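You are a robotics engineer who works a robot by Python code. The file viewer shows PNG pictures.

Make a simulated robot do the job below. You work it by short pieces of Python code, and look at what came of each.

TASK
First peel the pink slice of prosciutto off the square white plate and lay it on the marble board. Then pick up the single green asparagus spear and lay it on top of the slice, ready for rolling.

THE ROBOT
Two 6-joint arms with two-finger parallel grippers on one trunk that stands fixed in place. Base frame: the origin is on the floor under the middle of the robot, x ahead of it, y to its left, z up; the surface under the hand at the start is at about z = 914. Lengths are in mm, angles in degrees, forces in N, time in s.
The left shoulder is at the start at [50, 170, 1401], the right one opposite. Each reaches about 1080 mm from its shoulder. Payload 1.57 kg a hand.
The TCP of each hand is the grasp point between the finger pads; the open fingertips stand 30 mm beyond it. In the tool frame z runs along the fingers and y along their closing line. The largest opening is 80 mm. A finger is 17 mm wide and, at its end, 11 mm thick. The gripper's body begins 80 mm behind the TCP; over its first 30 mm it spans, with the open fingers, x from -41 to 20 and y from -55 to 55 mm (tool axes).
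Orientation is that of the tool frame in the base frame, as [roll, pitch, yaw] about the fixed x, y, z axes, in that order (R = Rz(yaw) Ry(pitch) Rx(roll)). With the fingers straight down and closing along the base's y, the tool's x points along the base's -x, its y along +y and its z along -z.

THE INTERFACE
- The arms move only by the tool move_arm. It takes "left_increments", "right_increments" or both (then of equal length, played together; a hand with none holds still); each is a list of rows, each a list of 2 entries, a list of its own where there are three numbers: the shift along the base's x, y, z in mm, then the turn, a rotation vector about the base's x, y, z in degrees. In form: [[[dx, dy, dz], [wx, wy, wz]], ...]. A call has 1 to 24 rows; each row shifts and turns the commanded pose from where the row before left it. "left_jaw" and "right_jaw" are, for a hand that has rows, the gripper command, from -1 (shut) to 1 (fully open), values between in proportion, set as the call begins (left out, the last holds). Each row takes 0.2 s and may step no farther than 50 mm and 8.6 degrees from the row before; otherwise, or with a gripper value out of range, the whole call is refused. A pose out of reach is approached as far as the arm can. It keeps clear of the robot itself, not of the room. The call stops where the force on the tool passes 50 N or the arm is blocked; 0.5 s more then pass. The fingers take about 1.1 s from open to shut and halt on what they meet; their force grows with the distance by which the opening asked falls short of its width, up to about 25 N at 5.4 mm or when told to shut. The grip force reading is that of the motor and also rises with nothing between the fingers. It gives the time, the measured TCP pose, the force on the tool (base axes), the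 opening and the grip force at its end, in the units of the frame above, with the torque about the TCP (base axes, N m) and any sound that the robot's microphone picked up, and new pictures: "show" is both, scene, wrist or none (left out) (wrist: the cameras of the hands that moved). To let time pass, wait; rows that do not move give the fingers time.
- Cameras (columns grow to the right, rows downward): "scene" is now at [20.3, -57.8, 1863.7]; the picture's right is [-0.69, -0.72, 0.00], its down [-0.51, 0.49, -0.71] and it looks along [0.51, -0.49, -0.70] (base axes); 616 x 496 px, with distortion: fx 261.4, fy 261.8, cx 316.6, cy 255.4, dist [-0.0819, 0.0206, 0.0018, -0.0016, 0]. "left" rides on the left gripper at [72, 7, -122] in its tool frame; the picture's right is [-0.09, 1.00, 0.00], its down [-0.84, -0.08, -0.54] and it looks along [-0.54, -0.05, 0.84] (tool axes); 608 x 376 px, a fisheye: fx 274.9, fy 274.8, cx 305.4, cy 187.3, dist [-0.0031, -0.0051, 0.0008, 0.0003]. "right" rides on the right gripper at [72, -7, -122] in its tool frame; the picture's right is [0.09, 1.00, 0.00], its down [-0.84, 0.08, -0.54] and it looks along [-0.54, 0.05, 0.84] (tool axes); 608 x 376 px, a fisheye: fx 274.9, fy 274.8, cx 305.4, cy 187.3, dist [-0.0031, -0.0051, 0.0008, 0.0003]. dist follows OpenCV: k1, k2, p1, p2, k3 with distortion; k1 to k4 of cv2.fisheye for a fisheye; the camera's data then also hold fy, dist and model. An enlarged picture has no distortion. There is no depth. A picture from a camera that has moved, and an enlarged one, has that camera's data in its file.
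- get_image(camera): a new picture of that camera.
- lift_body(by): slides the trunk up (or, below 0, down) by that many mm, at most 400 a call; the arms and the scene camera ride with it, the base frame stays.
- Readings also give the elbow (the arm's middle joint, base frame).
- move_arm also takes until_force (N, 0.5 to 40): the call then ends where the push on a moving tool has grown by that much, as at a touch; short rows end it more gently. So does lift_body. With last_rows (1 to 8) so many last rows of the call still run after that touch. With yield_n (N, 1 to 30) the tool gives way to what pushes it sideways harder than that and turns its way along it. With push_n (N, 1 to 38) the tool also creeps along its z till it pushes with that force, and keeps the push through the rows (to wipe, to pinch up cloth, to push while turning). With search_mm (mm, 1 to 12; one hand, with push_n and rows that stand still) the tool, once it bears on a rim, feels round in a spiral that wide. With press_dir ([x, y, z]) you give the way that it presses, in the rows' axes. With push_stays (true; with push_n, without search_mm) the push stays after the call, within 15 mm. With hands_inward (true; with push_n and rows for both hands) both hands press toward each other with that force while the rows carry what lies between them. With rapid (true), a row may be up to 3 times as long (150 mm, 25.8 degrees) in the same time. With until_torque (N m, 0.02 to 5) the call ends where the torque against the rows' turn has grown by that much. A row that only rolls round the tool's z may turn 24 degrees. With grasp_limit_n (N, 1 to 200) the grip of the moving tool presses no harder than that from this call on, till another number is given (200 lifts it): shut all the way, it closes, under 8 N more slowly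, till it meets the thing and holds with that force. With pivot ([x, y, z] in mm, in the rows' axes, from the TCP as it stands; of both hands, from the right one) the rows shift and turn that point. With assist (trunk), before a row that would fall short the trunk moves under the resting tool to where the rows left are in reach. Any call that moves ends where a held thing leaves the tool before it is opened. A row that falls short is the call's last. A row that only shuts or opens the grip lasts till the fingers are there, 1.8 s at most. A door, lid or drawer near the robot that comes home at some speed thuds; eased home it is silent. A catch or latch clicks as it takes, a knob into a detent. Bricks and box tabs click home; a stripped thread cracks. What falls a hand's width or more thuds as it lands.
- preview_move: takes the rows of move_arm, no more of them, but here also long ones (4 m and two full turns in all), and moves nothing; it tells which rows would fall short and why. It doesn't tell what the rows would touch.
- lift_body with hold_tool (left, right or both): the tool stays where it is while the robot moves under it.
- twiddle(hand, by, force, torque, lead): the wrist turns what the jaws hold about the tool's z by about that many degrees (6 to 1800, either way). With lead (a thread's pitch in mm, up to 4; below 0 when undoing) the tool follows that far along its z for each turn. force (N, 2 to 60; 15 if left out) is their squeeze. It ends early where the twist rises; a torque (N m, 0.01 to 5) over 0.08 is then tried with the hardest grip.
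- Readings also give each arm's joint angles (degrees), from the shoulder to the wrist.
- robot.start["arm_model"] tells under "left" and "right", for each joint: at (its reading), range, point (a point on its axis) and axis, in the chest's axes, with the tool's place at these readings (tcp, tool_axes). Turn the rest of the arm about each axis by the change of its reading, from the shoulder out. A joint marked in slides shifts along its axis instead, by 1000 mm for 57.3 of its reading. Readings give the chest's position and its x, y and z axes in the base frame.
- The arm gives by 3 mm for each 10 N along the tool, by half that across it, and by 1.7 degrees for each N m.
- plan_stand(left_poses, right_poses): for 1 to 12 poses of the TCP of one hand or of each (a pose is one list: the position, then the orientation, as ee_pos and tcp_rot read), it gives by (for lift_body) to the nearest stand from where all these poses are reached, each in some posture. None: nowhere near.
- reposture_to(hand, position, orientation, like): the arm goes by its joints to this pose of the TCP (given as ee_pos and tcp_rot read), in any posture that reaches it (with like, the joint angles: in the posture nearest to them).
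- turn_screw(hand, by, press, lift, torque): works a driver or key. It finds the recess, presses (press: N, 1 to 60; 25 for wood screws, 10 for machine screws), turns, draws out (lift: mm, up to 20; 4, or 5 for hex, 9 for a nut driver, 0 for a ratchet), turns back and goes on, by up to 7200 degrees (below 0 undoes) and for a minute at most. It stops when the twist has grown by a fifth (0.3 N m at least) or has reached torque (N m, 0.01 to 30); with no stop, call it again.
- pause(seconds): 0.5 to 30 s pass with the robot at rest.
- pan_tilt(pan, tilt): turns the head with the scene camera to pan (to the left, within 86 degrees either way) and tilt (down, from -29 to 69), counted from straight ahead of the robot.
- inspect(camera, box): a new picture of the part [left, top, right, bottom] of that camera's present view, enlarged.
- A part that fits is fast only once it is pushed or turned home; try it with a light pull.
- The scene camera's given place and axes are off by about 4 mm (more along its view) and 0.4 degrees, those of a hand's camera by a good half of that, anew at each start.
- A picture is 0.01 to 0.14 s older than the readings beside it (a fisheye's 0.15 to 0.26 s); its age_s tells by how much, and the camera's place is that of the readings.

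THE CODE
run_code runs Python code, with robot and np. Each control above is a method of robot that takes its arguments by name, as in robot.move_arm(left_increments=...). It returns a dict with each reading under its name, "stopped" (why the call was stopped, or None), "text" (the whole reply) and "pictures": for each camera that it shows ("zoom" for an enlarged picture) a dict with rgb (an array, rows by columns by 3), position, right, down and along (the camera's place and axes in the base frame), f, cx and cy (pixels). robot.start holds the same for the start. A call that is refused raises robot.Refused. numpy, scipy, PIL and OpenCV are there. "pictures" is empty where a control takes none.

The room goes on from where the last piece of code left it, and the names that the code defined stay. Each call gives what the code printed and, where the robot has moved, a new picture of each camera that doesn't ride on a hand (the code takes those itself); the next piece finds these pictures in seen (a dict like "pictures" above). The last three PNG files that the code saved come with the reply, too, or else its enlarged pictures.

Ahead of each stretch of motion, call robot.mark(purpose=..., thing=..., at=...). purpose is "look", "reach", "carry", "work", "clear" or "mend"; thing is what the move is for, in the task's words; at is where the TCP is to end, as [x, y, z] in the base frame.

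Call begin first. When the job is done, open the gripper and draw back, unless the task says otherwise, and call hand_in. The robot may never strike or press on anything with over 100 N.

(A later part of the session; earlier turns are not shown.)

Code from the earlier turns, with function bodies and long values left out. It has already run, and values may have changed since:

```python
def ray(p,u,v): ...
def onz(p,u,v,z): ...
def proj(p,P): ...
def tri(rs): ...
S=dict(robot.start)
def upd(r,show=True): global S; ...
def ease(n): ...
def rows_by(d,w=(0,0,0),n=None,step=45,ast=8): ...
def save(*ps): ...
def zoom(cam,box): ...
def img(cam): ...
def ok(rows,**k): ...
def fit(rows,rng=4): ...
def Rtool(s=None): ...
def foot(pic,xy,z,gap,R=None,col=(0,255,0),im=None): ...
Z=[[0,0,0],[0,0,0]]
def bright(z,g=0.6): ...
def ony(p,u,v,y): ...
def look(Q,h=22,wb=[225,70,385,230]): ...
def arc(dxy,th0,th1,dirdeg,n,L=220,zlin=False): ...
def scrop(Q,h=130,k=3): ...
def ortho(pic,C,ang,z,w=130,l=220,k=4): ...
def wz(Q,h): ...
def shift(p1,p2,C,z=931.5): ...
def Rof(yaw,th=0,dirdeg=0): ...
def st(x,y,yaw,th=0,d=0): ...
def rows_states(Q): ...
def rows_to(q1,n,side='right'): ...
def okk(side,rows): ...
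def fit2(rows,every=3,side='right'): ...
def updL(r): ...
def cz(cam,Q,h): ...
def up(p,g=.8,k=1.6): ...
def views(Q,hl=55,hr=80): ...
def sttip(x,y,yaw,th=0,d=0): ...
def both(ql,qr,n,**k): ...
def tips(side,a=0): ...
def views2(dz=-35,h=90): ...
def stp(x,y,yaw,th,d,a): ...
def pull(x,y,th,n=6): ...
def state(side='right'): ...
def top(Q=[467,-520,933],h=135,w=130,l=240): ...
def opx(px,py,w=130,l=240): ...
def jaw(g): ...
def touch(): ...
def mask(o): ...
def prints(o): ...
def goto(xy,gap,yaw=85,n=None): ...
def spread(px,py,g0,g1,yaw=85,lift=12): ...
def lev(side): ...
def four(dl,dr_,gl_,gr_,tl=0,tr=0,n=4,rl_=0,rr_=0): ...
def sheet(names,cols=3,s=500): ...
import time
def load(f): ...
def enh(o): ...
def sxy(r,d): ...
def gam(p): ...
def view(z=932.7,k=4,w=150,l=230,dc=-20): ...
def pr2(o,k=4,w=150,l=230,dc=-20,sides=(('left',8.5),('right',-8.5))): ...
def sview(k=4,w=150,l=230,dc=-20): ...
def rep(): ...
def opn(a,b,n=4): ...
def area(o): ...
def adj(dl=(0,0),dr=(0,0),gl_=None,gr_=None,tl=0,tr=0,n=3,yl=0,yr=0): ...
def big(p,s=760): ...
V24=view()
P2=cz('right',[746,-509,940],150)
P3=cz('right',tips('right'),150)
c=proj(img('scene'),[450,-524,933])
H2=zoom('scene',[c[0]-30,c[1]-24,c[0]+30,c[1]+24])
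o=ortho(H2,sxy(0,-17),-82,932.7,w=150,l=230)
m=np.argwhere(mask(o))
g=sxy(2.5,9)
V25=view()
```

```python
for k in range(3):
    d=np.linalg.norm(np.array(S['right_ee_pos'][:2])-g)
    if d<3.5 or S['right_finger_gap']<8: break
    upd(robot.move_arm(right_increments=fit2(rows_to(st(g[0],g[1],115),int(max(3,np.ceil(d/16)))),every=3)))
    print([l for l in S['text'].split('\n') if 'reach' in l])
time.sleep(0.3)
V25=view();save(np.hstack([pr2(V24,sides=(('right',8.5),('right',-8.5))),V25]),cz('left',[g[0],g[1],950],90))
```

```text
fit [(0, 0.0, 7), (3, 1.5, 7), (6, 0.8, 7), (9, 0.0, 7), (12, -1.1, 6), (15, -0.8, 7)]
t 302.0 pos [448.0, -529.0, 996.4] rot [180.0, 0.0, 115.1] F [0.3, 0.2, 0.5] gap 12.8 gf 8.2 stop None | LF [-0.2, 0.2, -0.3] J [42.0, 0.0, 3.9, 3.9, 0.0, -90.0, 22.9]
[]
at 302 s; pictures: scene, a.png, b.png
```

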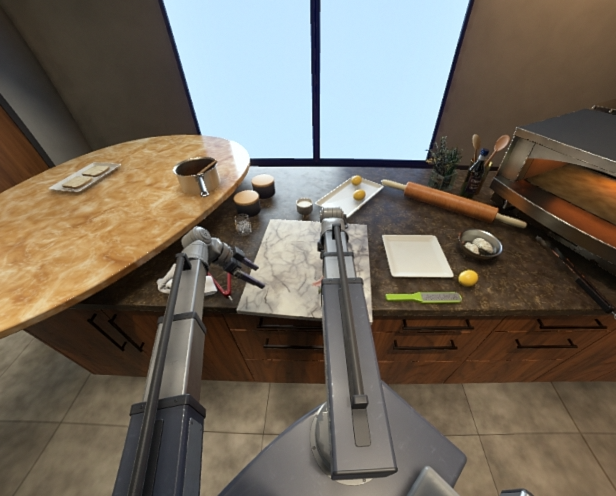

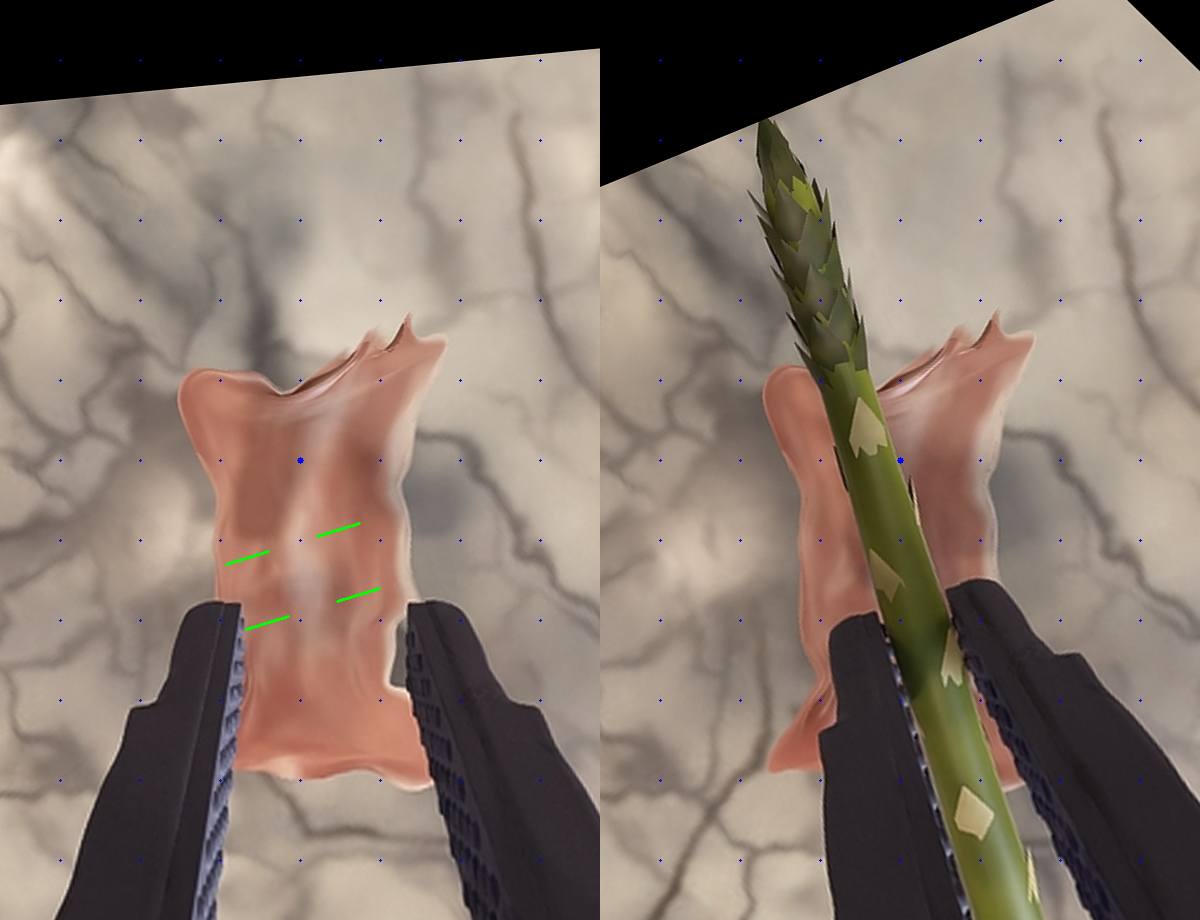

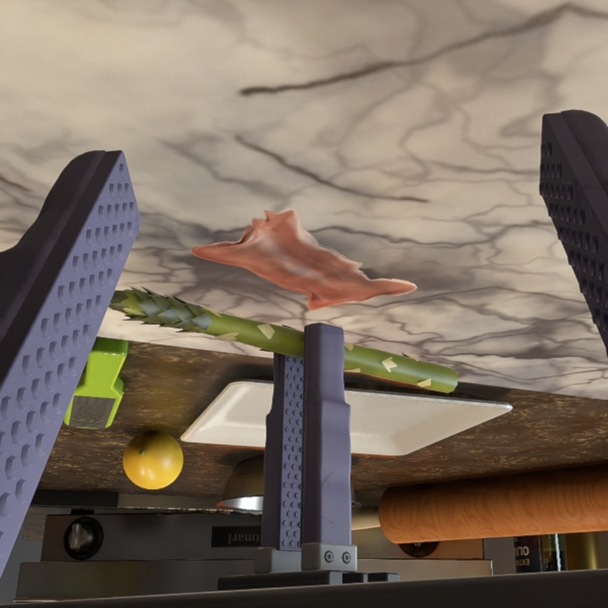

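```python
upd(robot.lift_body(by=965.8-S['right_ee_pos'][2],until_force=1.5));time.sleep(0.3)
V26=view();save(V26,cz('left',[g[0],g[1],940],45),cz('left',[g[0],g[1],940],85))
```

```text
t 304.4 pos [448.5, -530.5, 967.5] rot [180.0, 0.0, 115.2] F [0.1, -0.4, 0.2] gap 12.8 gf 7.7 stop None | LF [-0.3, 0.7, 0.5] J [42.0, 0.0, 3.9, 3.9, 0.0, -90.0, 22.9]
at 304 s; pictures: scene, a.png, b.png, c.png
```

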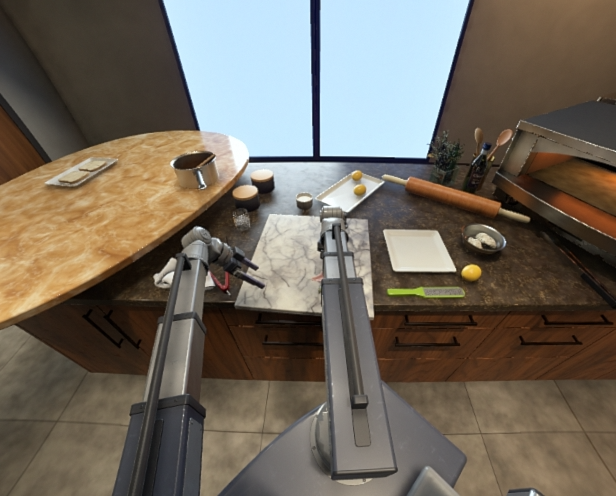

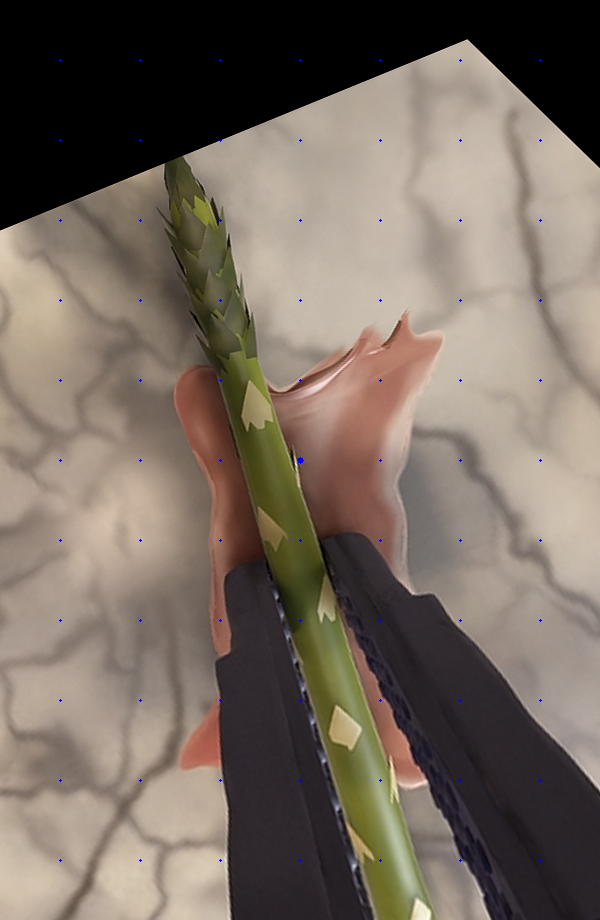

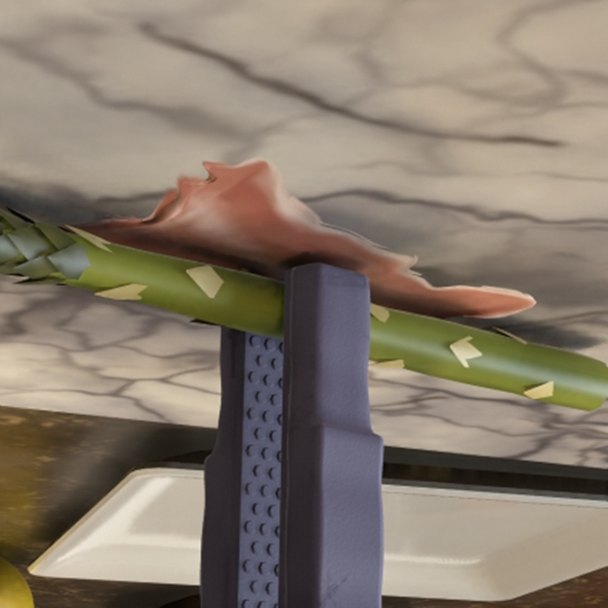

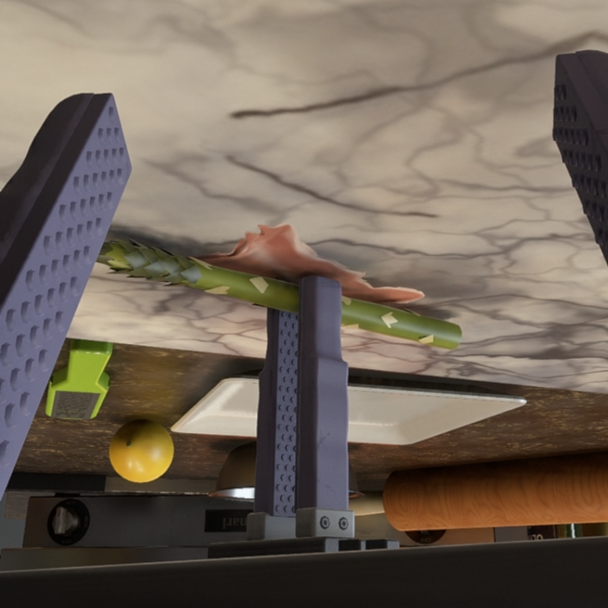

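```python
upd(robot.lift_body(by=-1.0,until_force=1.0))
robot.mark(purpose='clear',thing='single green asparagus spear',at=[449,-530,1090])
upd(robot.move_arm(right_increments=[Z,Z,Z],right_jaw=jaw(24)));time.sleep(0.4)
V27=view();save(np.hstack([V26,V27]),cz('left',[g[0],g[1],940],45))
```

```text
t 305.2 pos [447.4, -529.2, 965.7] rot [180.0, 0.0, 115.2] F [-0.6, 0.1, -0.4] gap 12.8 gf 7.7 stop None | LF [-0.2, 0.2, -0.5] J [42.0, 0.0, 3.9, 3.9, 0.0, -90.0, 22.9]
t 306.4 pos [447.6, -528.8, 965.7] rot [180.0, -0.1, 115.2] F [0.4, -0.2, -0.5] gap 24.2 gf 0.0 stop None | LF [0.8, 0.1, -0.2] J [42.0, 0.0, 3.9, 3.9, 0.0, -90.0, 22.9]
at 306 s; pictures: scene, a.png, b.png
```

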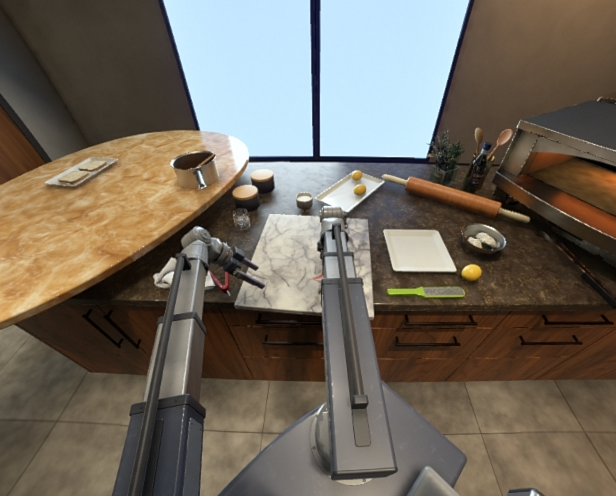

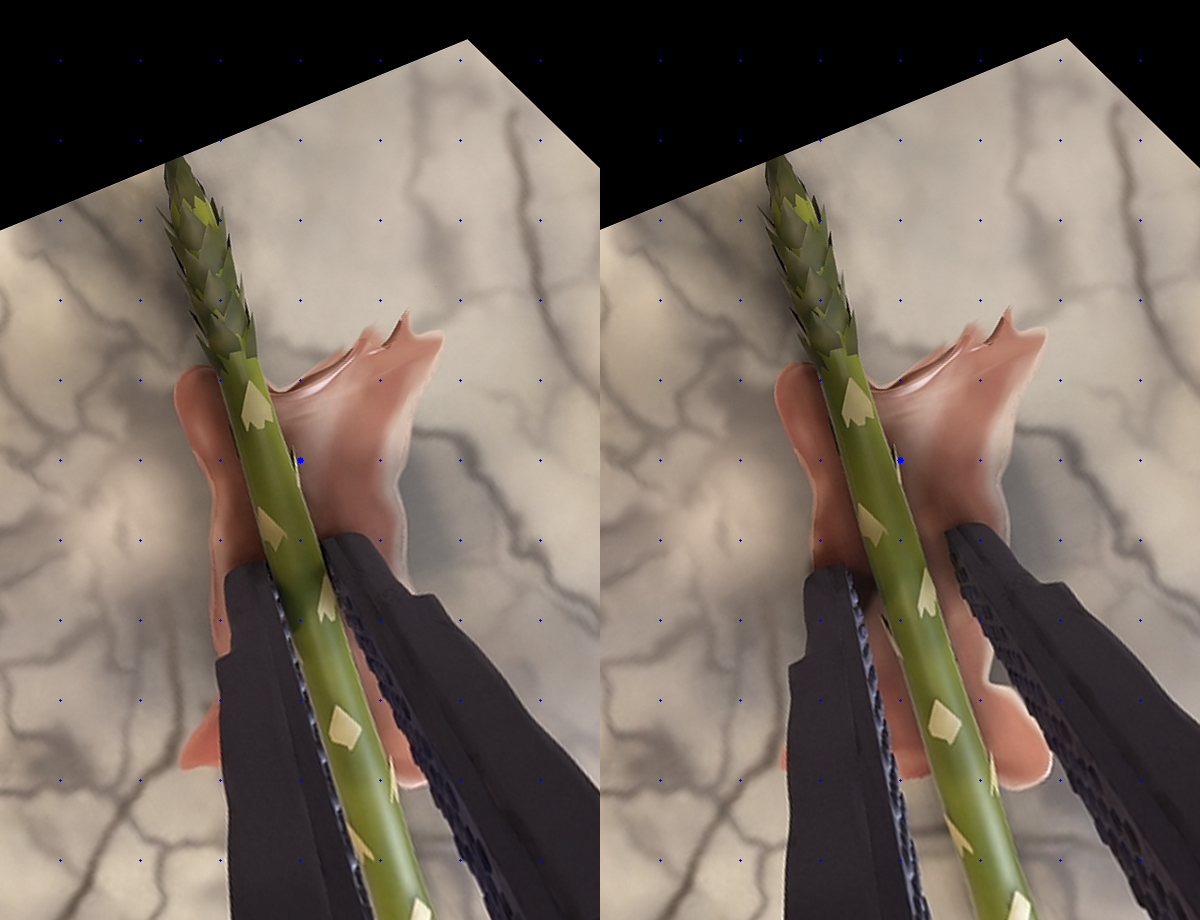

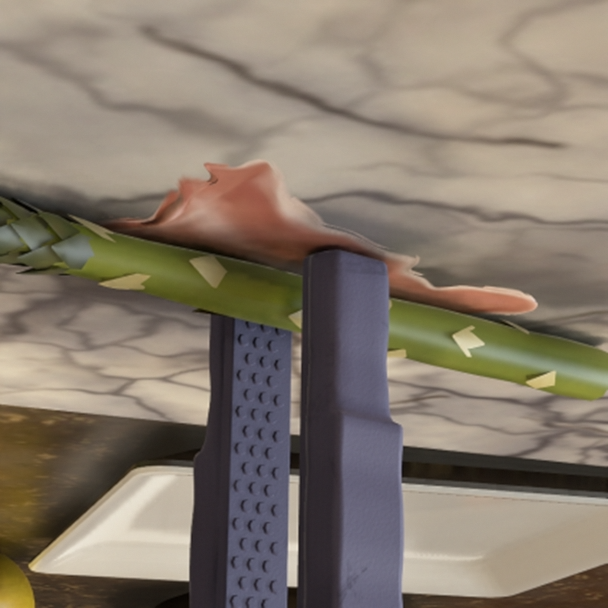

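```python
robot.mark(purpose='clear',thing='single green asparagus spear',at=[375,-585,1090])
upd(robot.lift_body(by=125));time.sleep(0.3)
Pf=cz('right',[g[0],g[1],940],120)
upd(robot.move_arm(right_increments=fit2(rows_to(st(375,-585,115),7)),right_jaw=1))
r=robot.pause(seconds=2);updL(r)
Pg=cz('right',[g[0],g[1],940],120)
c=proj(img('scene'),[g[0],g[1],935]);H3=zoom('scene',[c[0]-50,c[1]-42,c[0]+50,c[1]+42])
save(np.hstack([ortho(p,g,-82,935,w=160,l=260,k=3) for p in (Pf,Pg)]),H3,np.hstack([robot.start['pictures']['scene']['rgb'],img('scene')['rgb']]))
```

```text
t 308.4 pos [447.7, -529.7, 1089.9] rot [180.0, -0.1, 115.1] F [-0.5, 0.2, 0.2] gap 24.2 gf 0.0 stop None | LF [0.0, -0.5, 0.6] J [42.0, 0.0, 3.9, 3.9, 0.0, -90.0, 22.9]
fit [(0, 0.0, 7), (3, 0.4, 6), (6, 0.4, 6)]
t 310.1 pos [374.4, -585.0, 1090.9] rot [-179.9, -0.2, 115.0] F [0.0, -0.5, -0.7] gap 79.6 gf 0.1 stop None | LF [-0.1, 0.2, 0.1] J [51.8, 0.0, 3.6, 3.6, -0.1, -90.1, 13.2]
t 312.1 L pos [574.2, -300.7, 1130.8] rot [-176.2, 34.7, 71.0] F [-0.2, 0.0, -0.4] gap 79.4 gf 0.1 stop None J [-31.6, 0.0, 8.0, 8.0, 34.7, -86.5, -79.6] | R [374.6, -584.9, 1090.9] [0.5, 0.7, -1.1] 79.6
at 312 s; pictures: scene, a.png, b.png, c.png
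```

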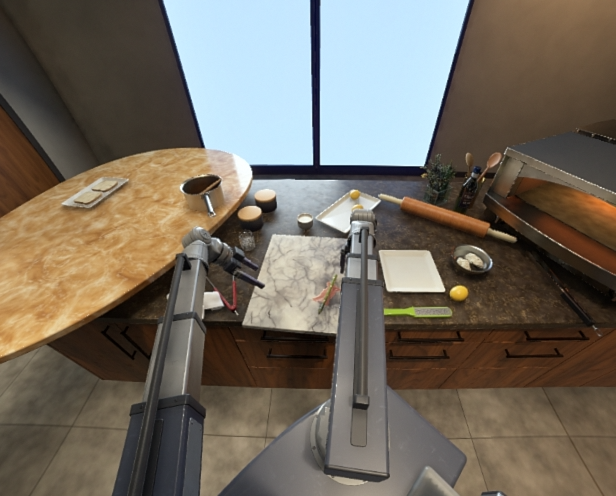

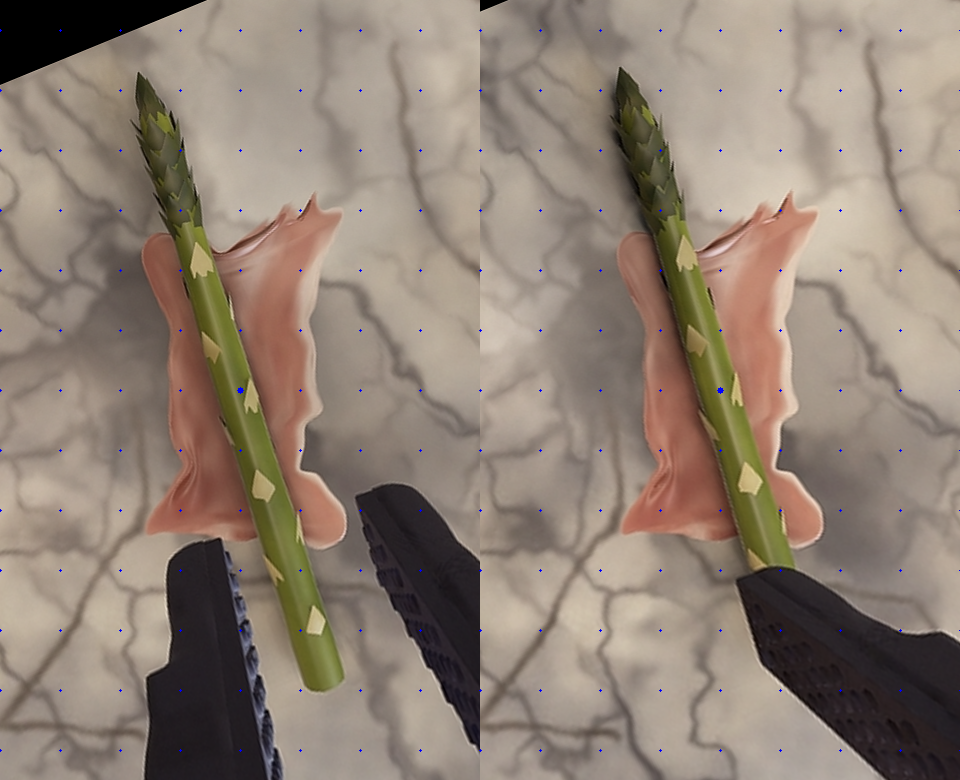

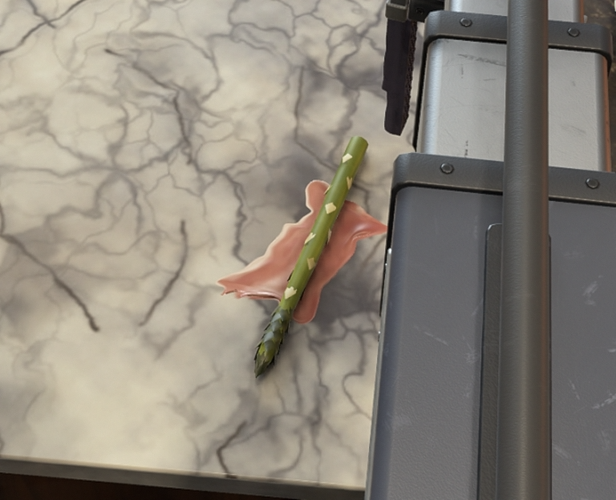

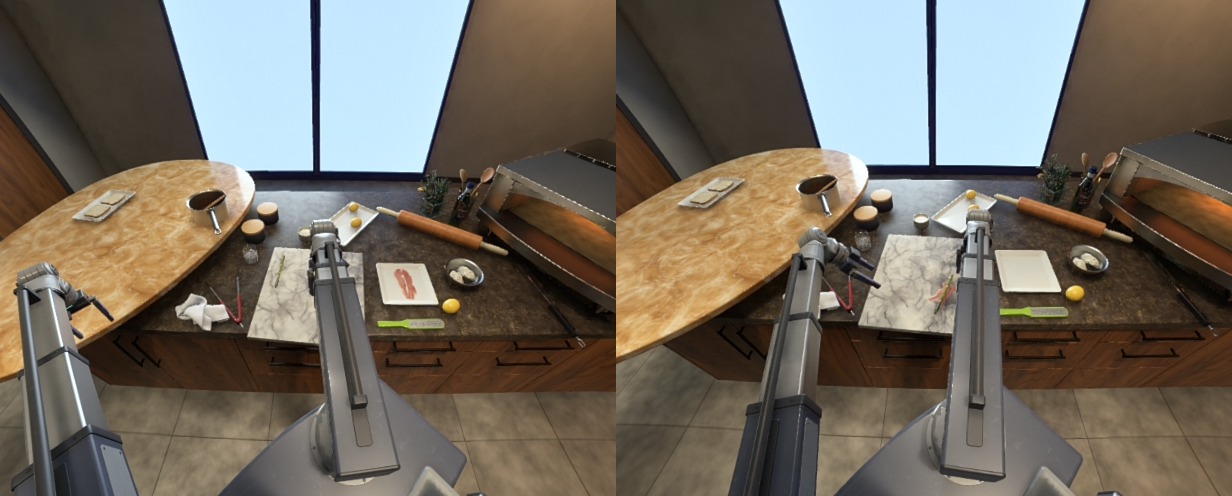

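Request:
hand_in()

```text
Handed in.
```

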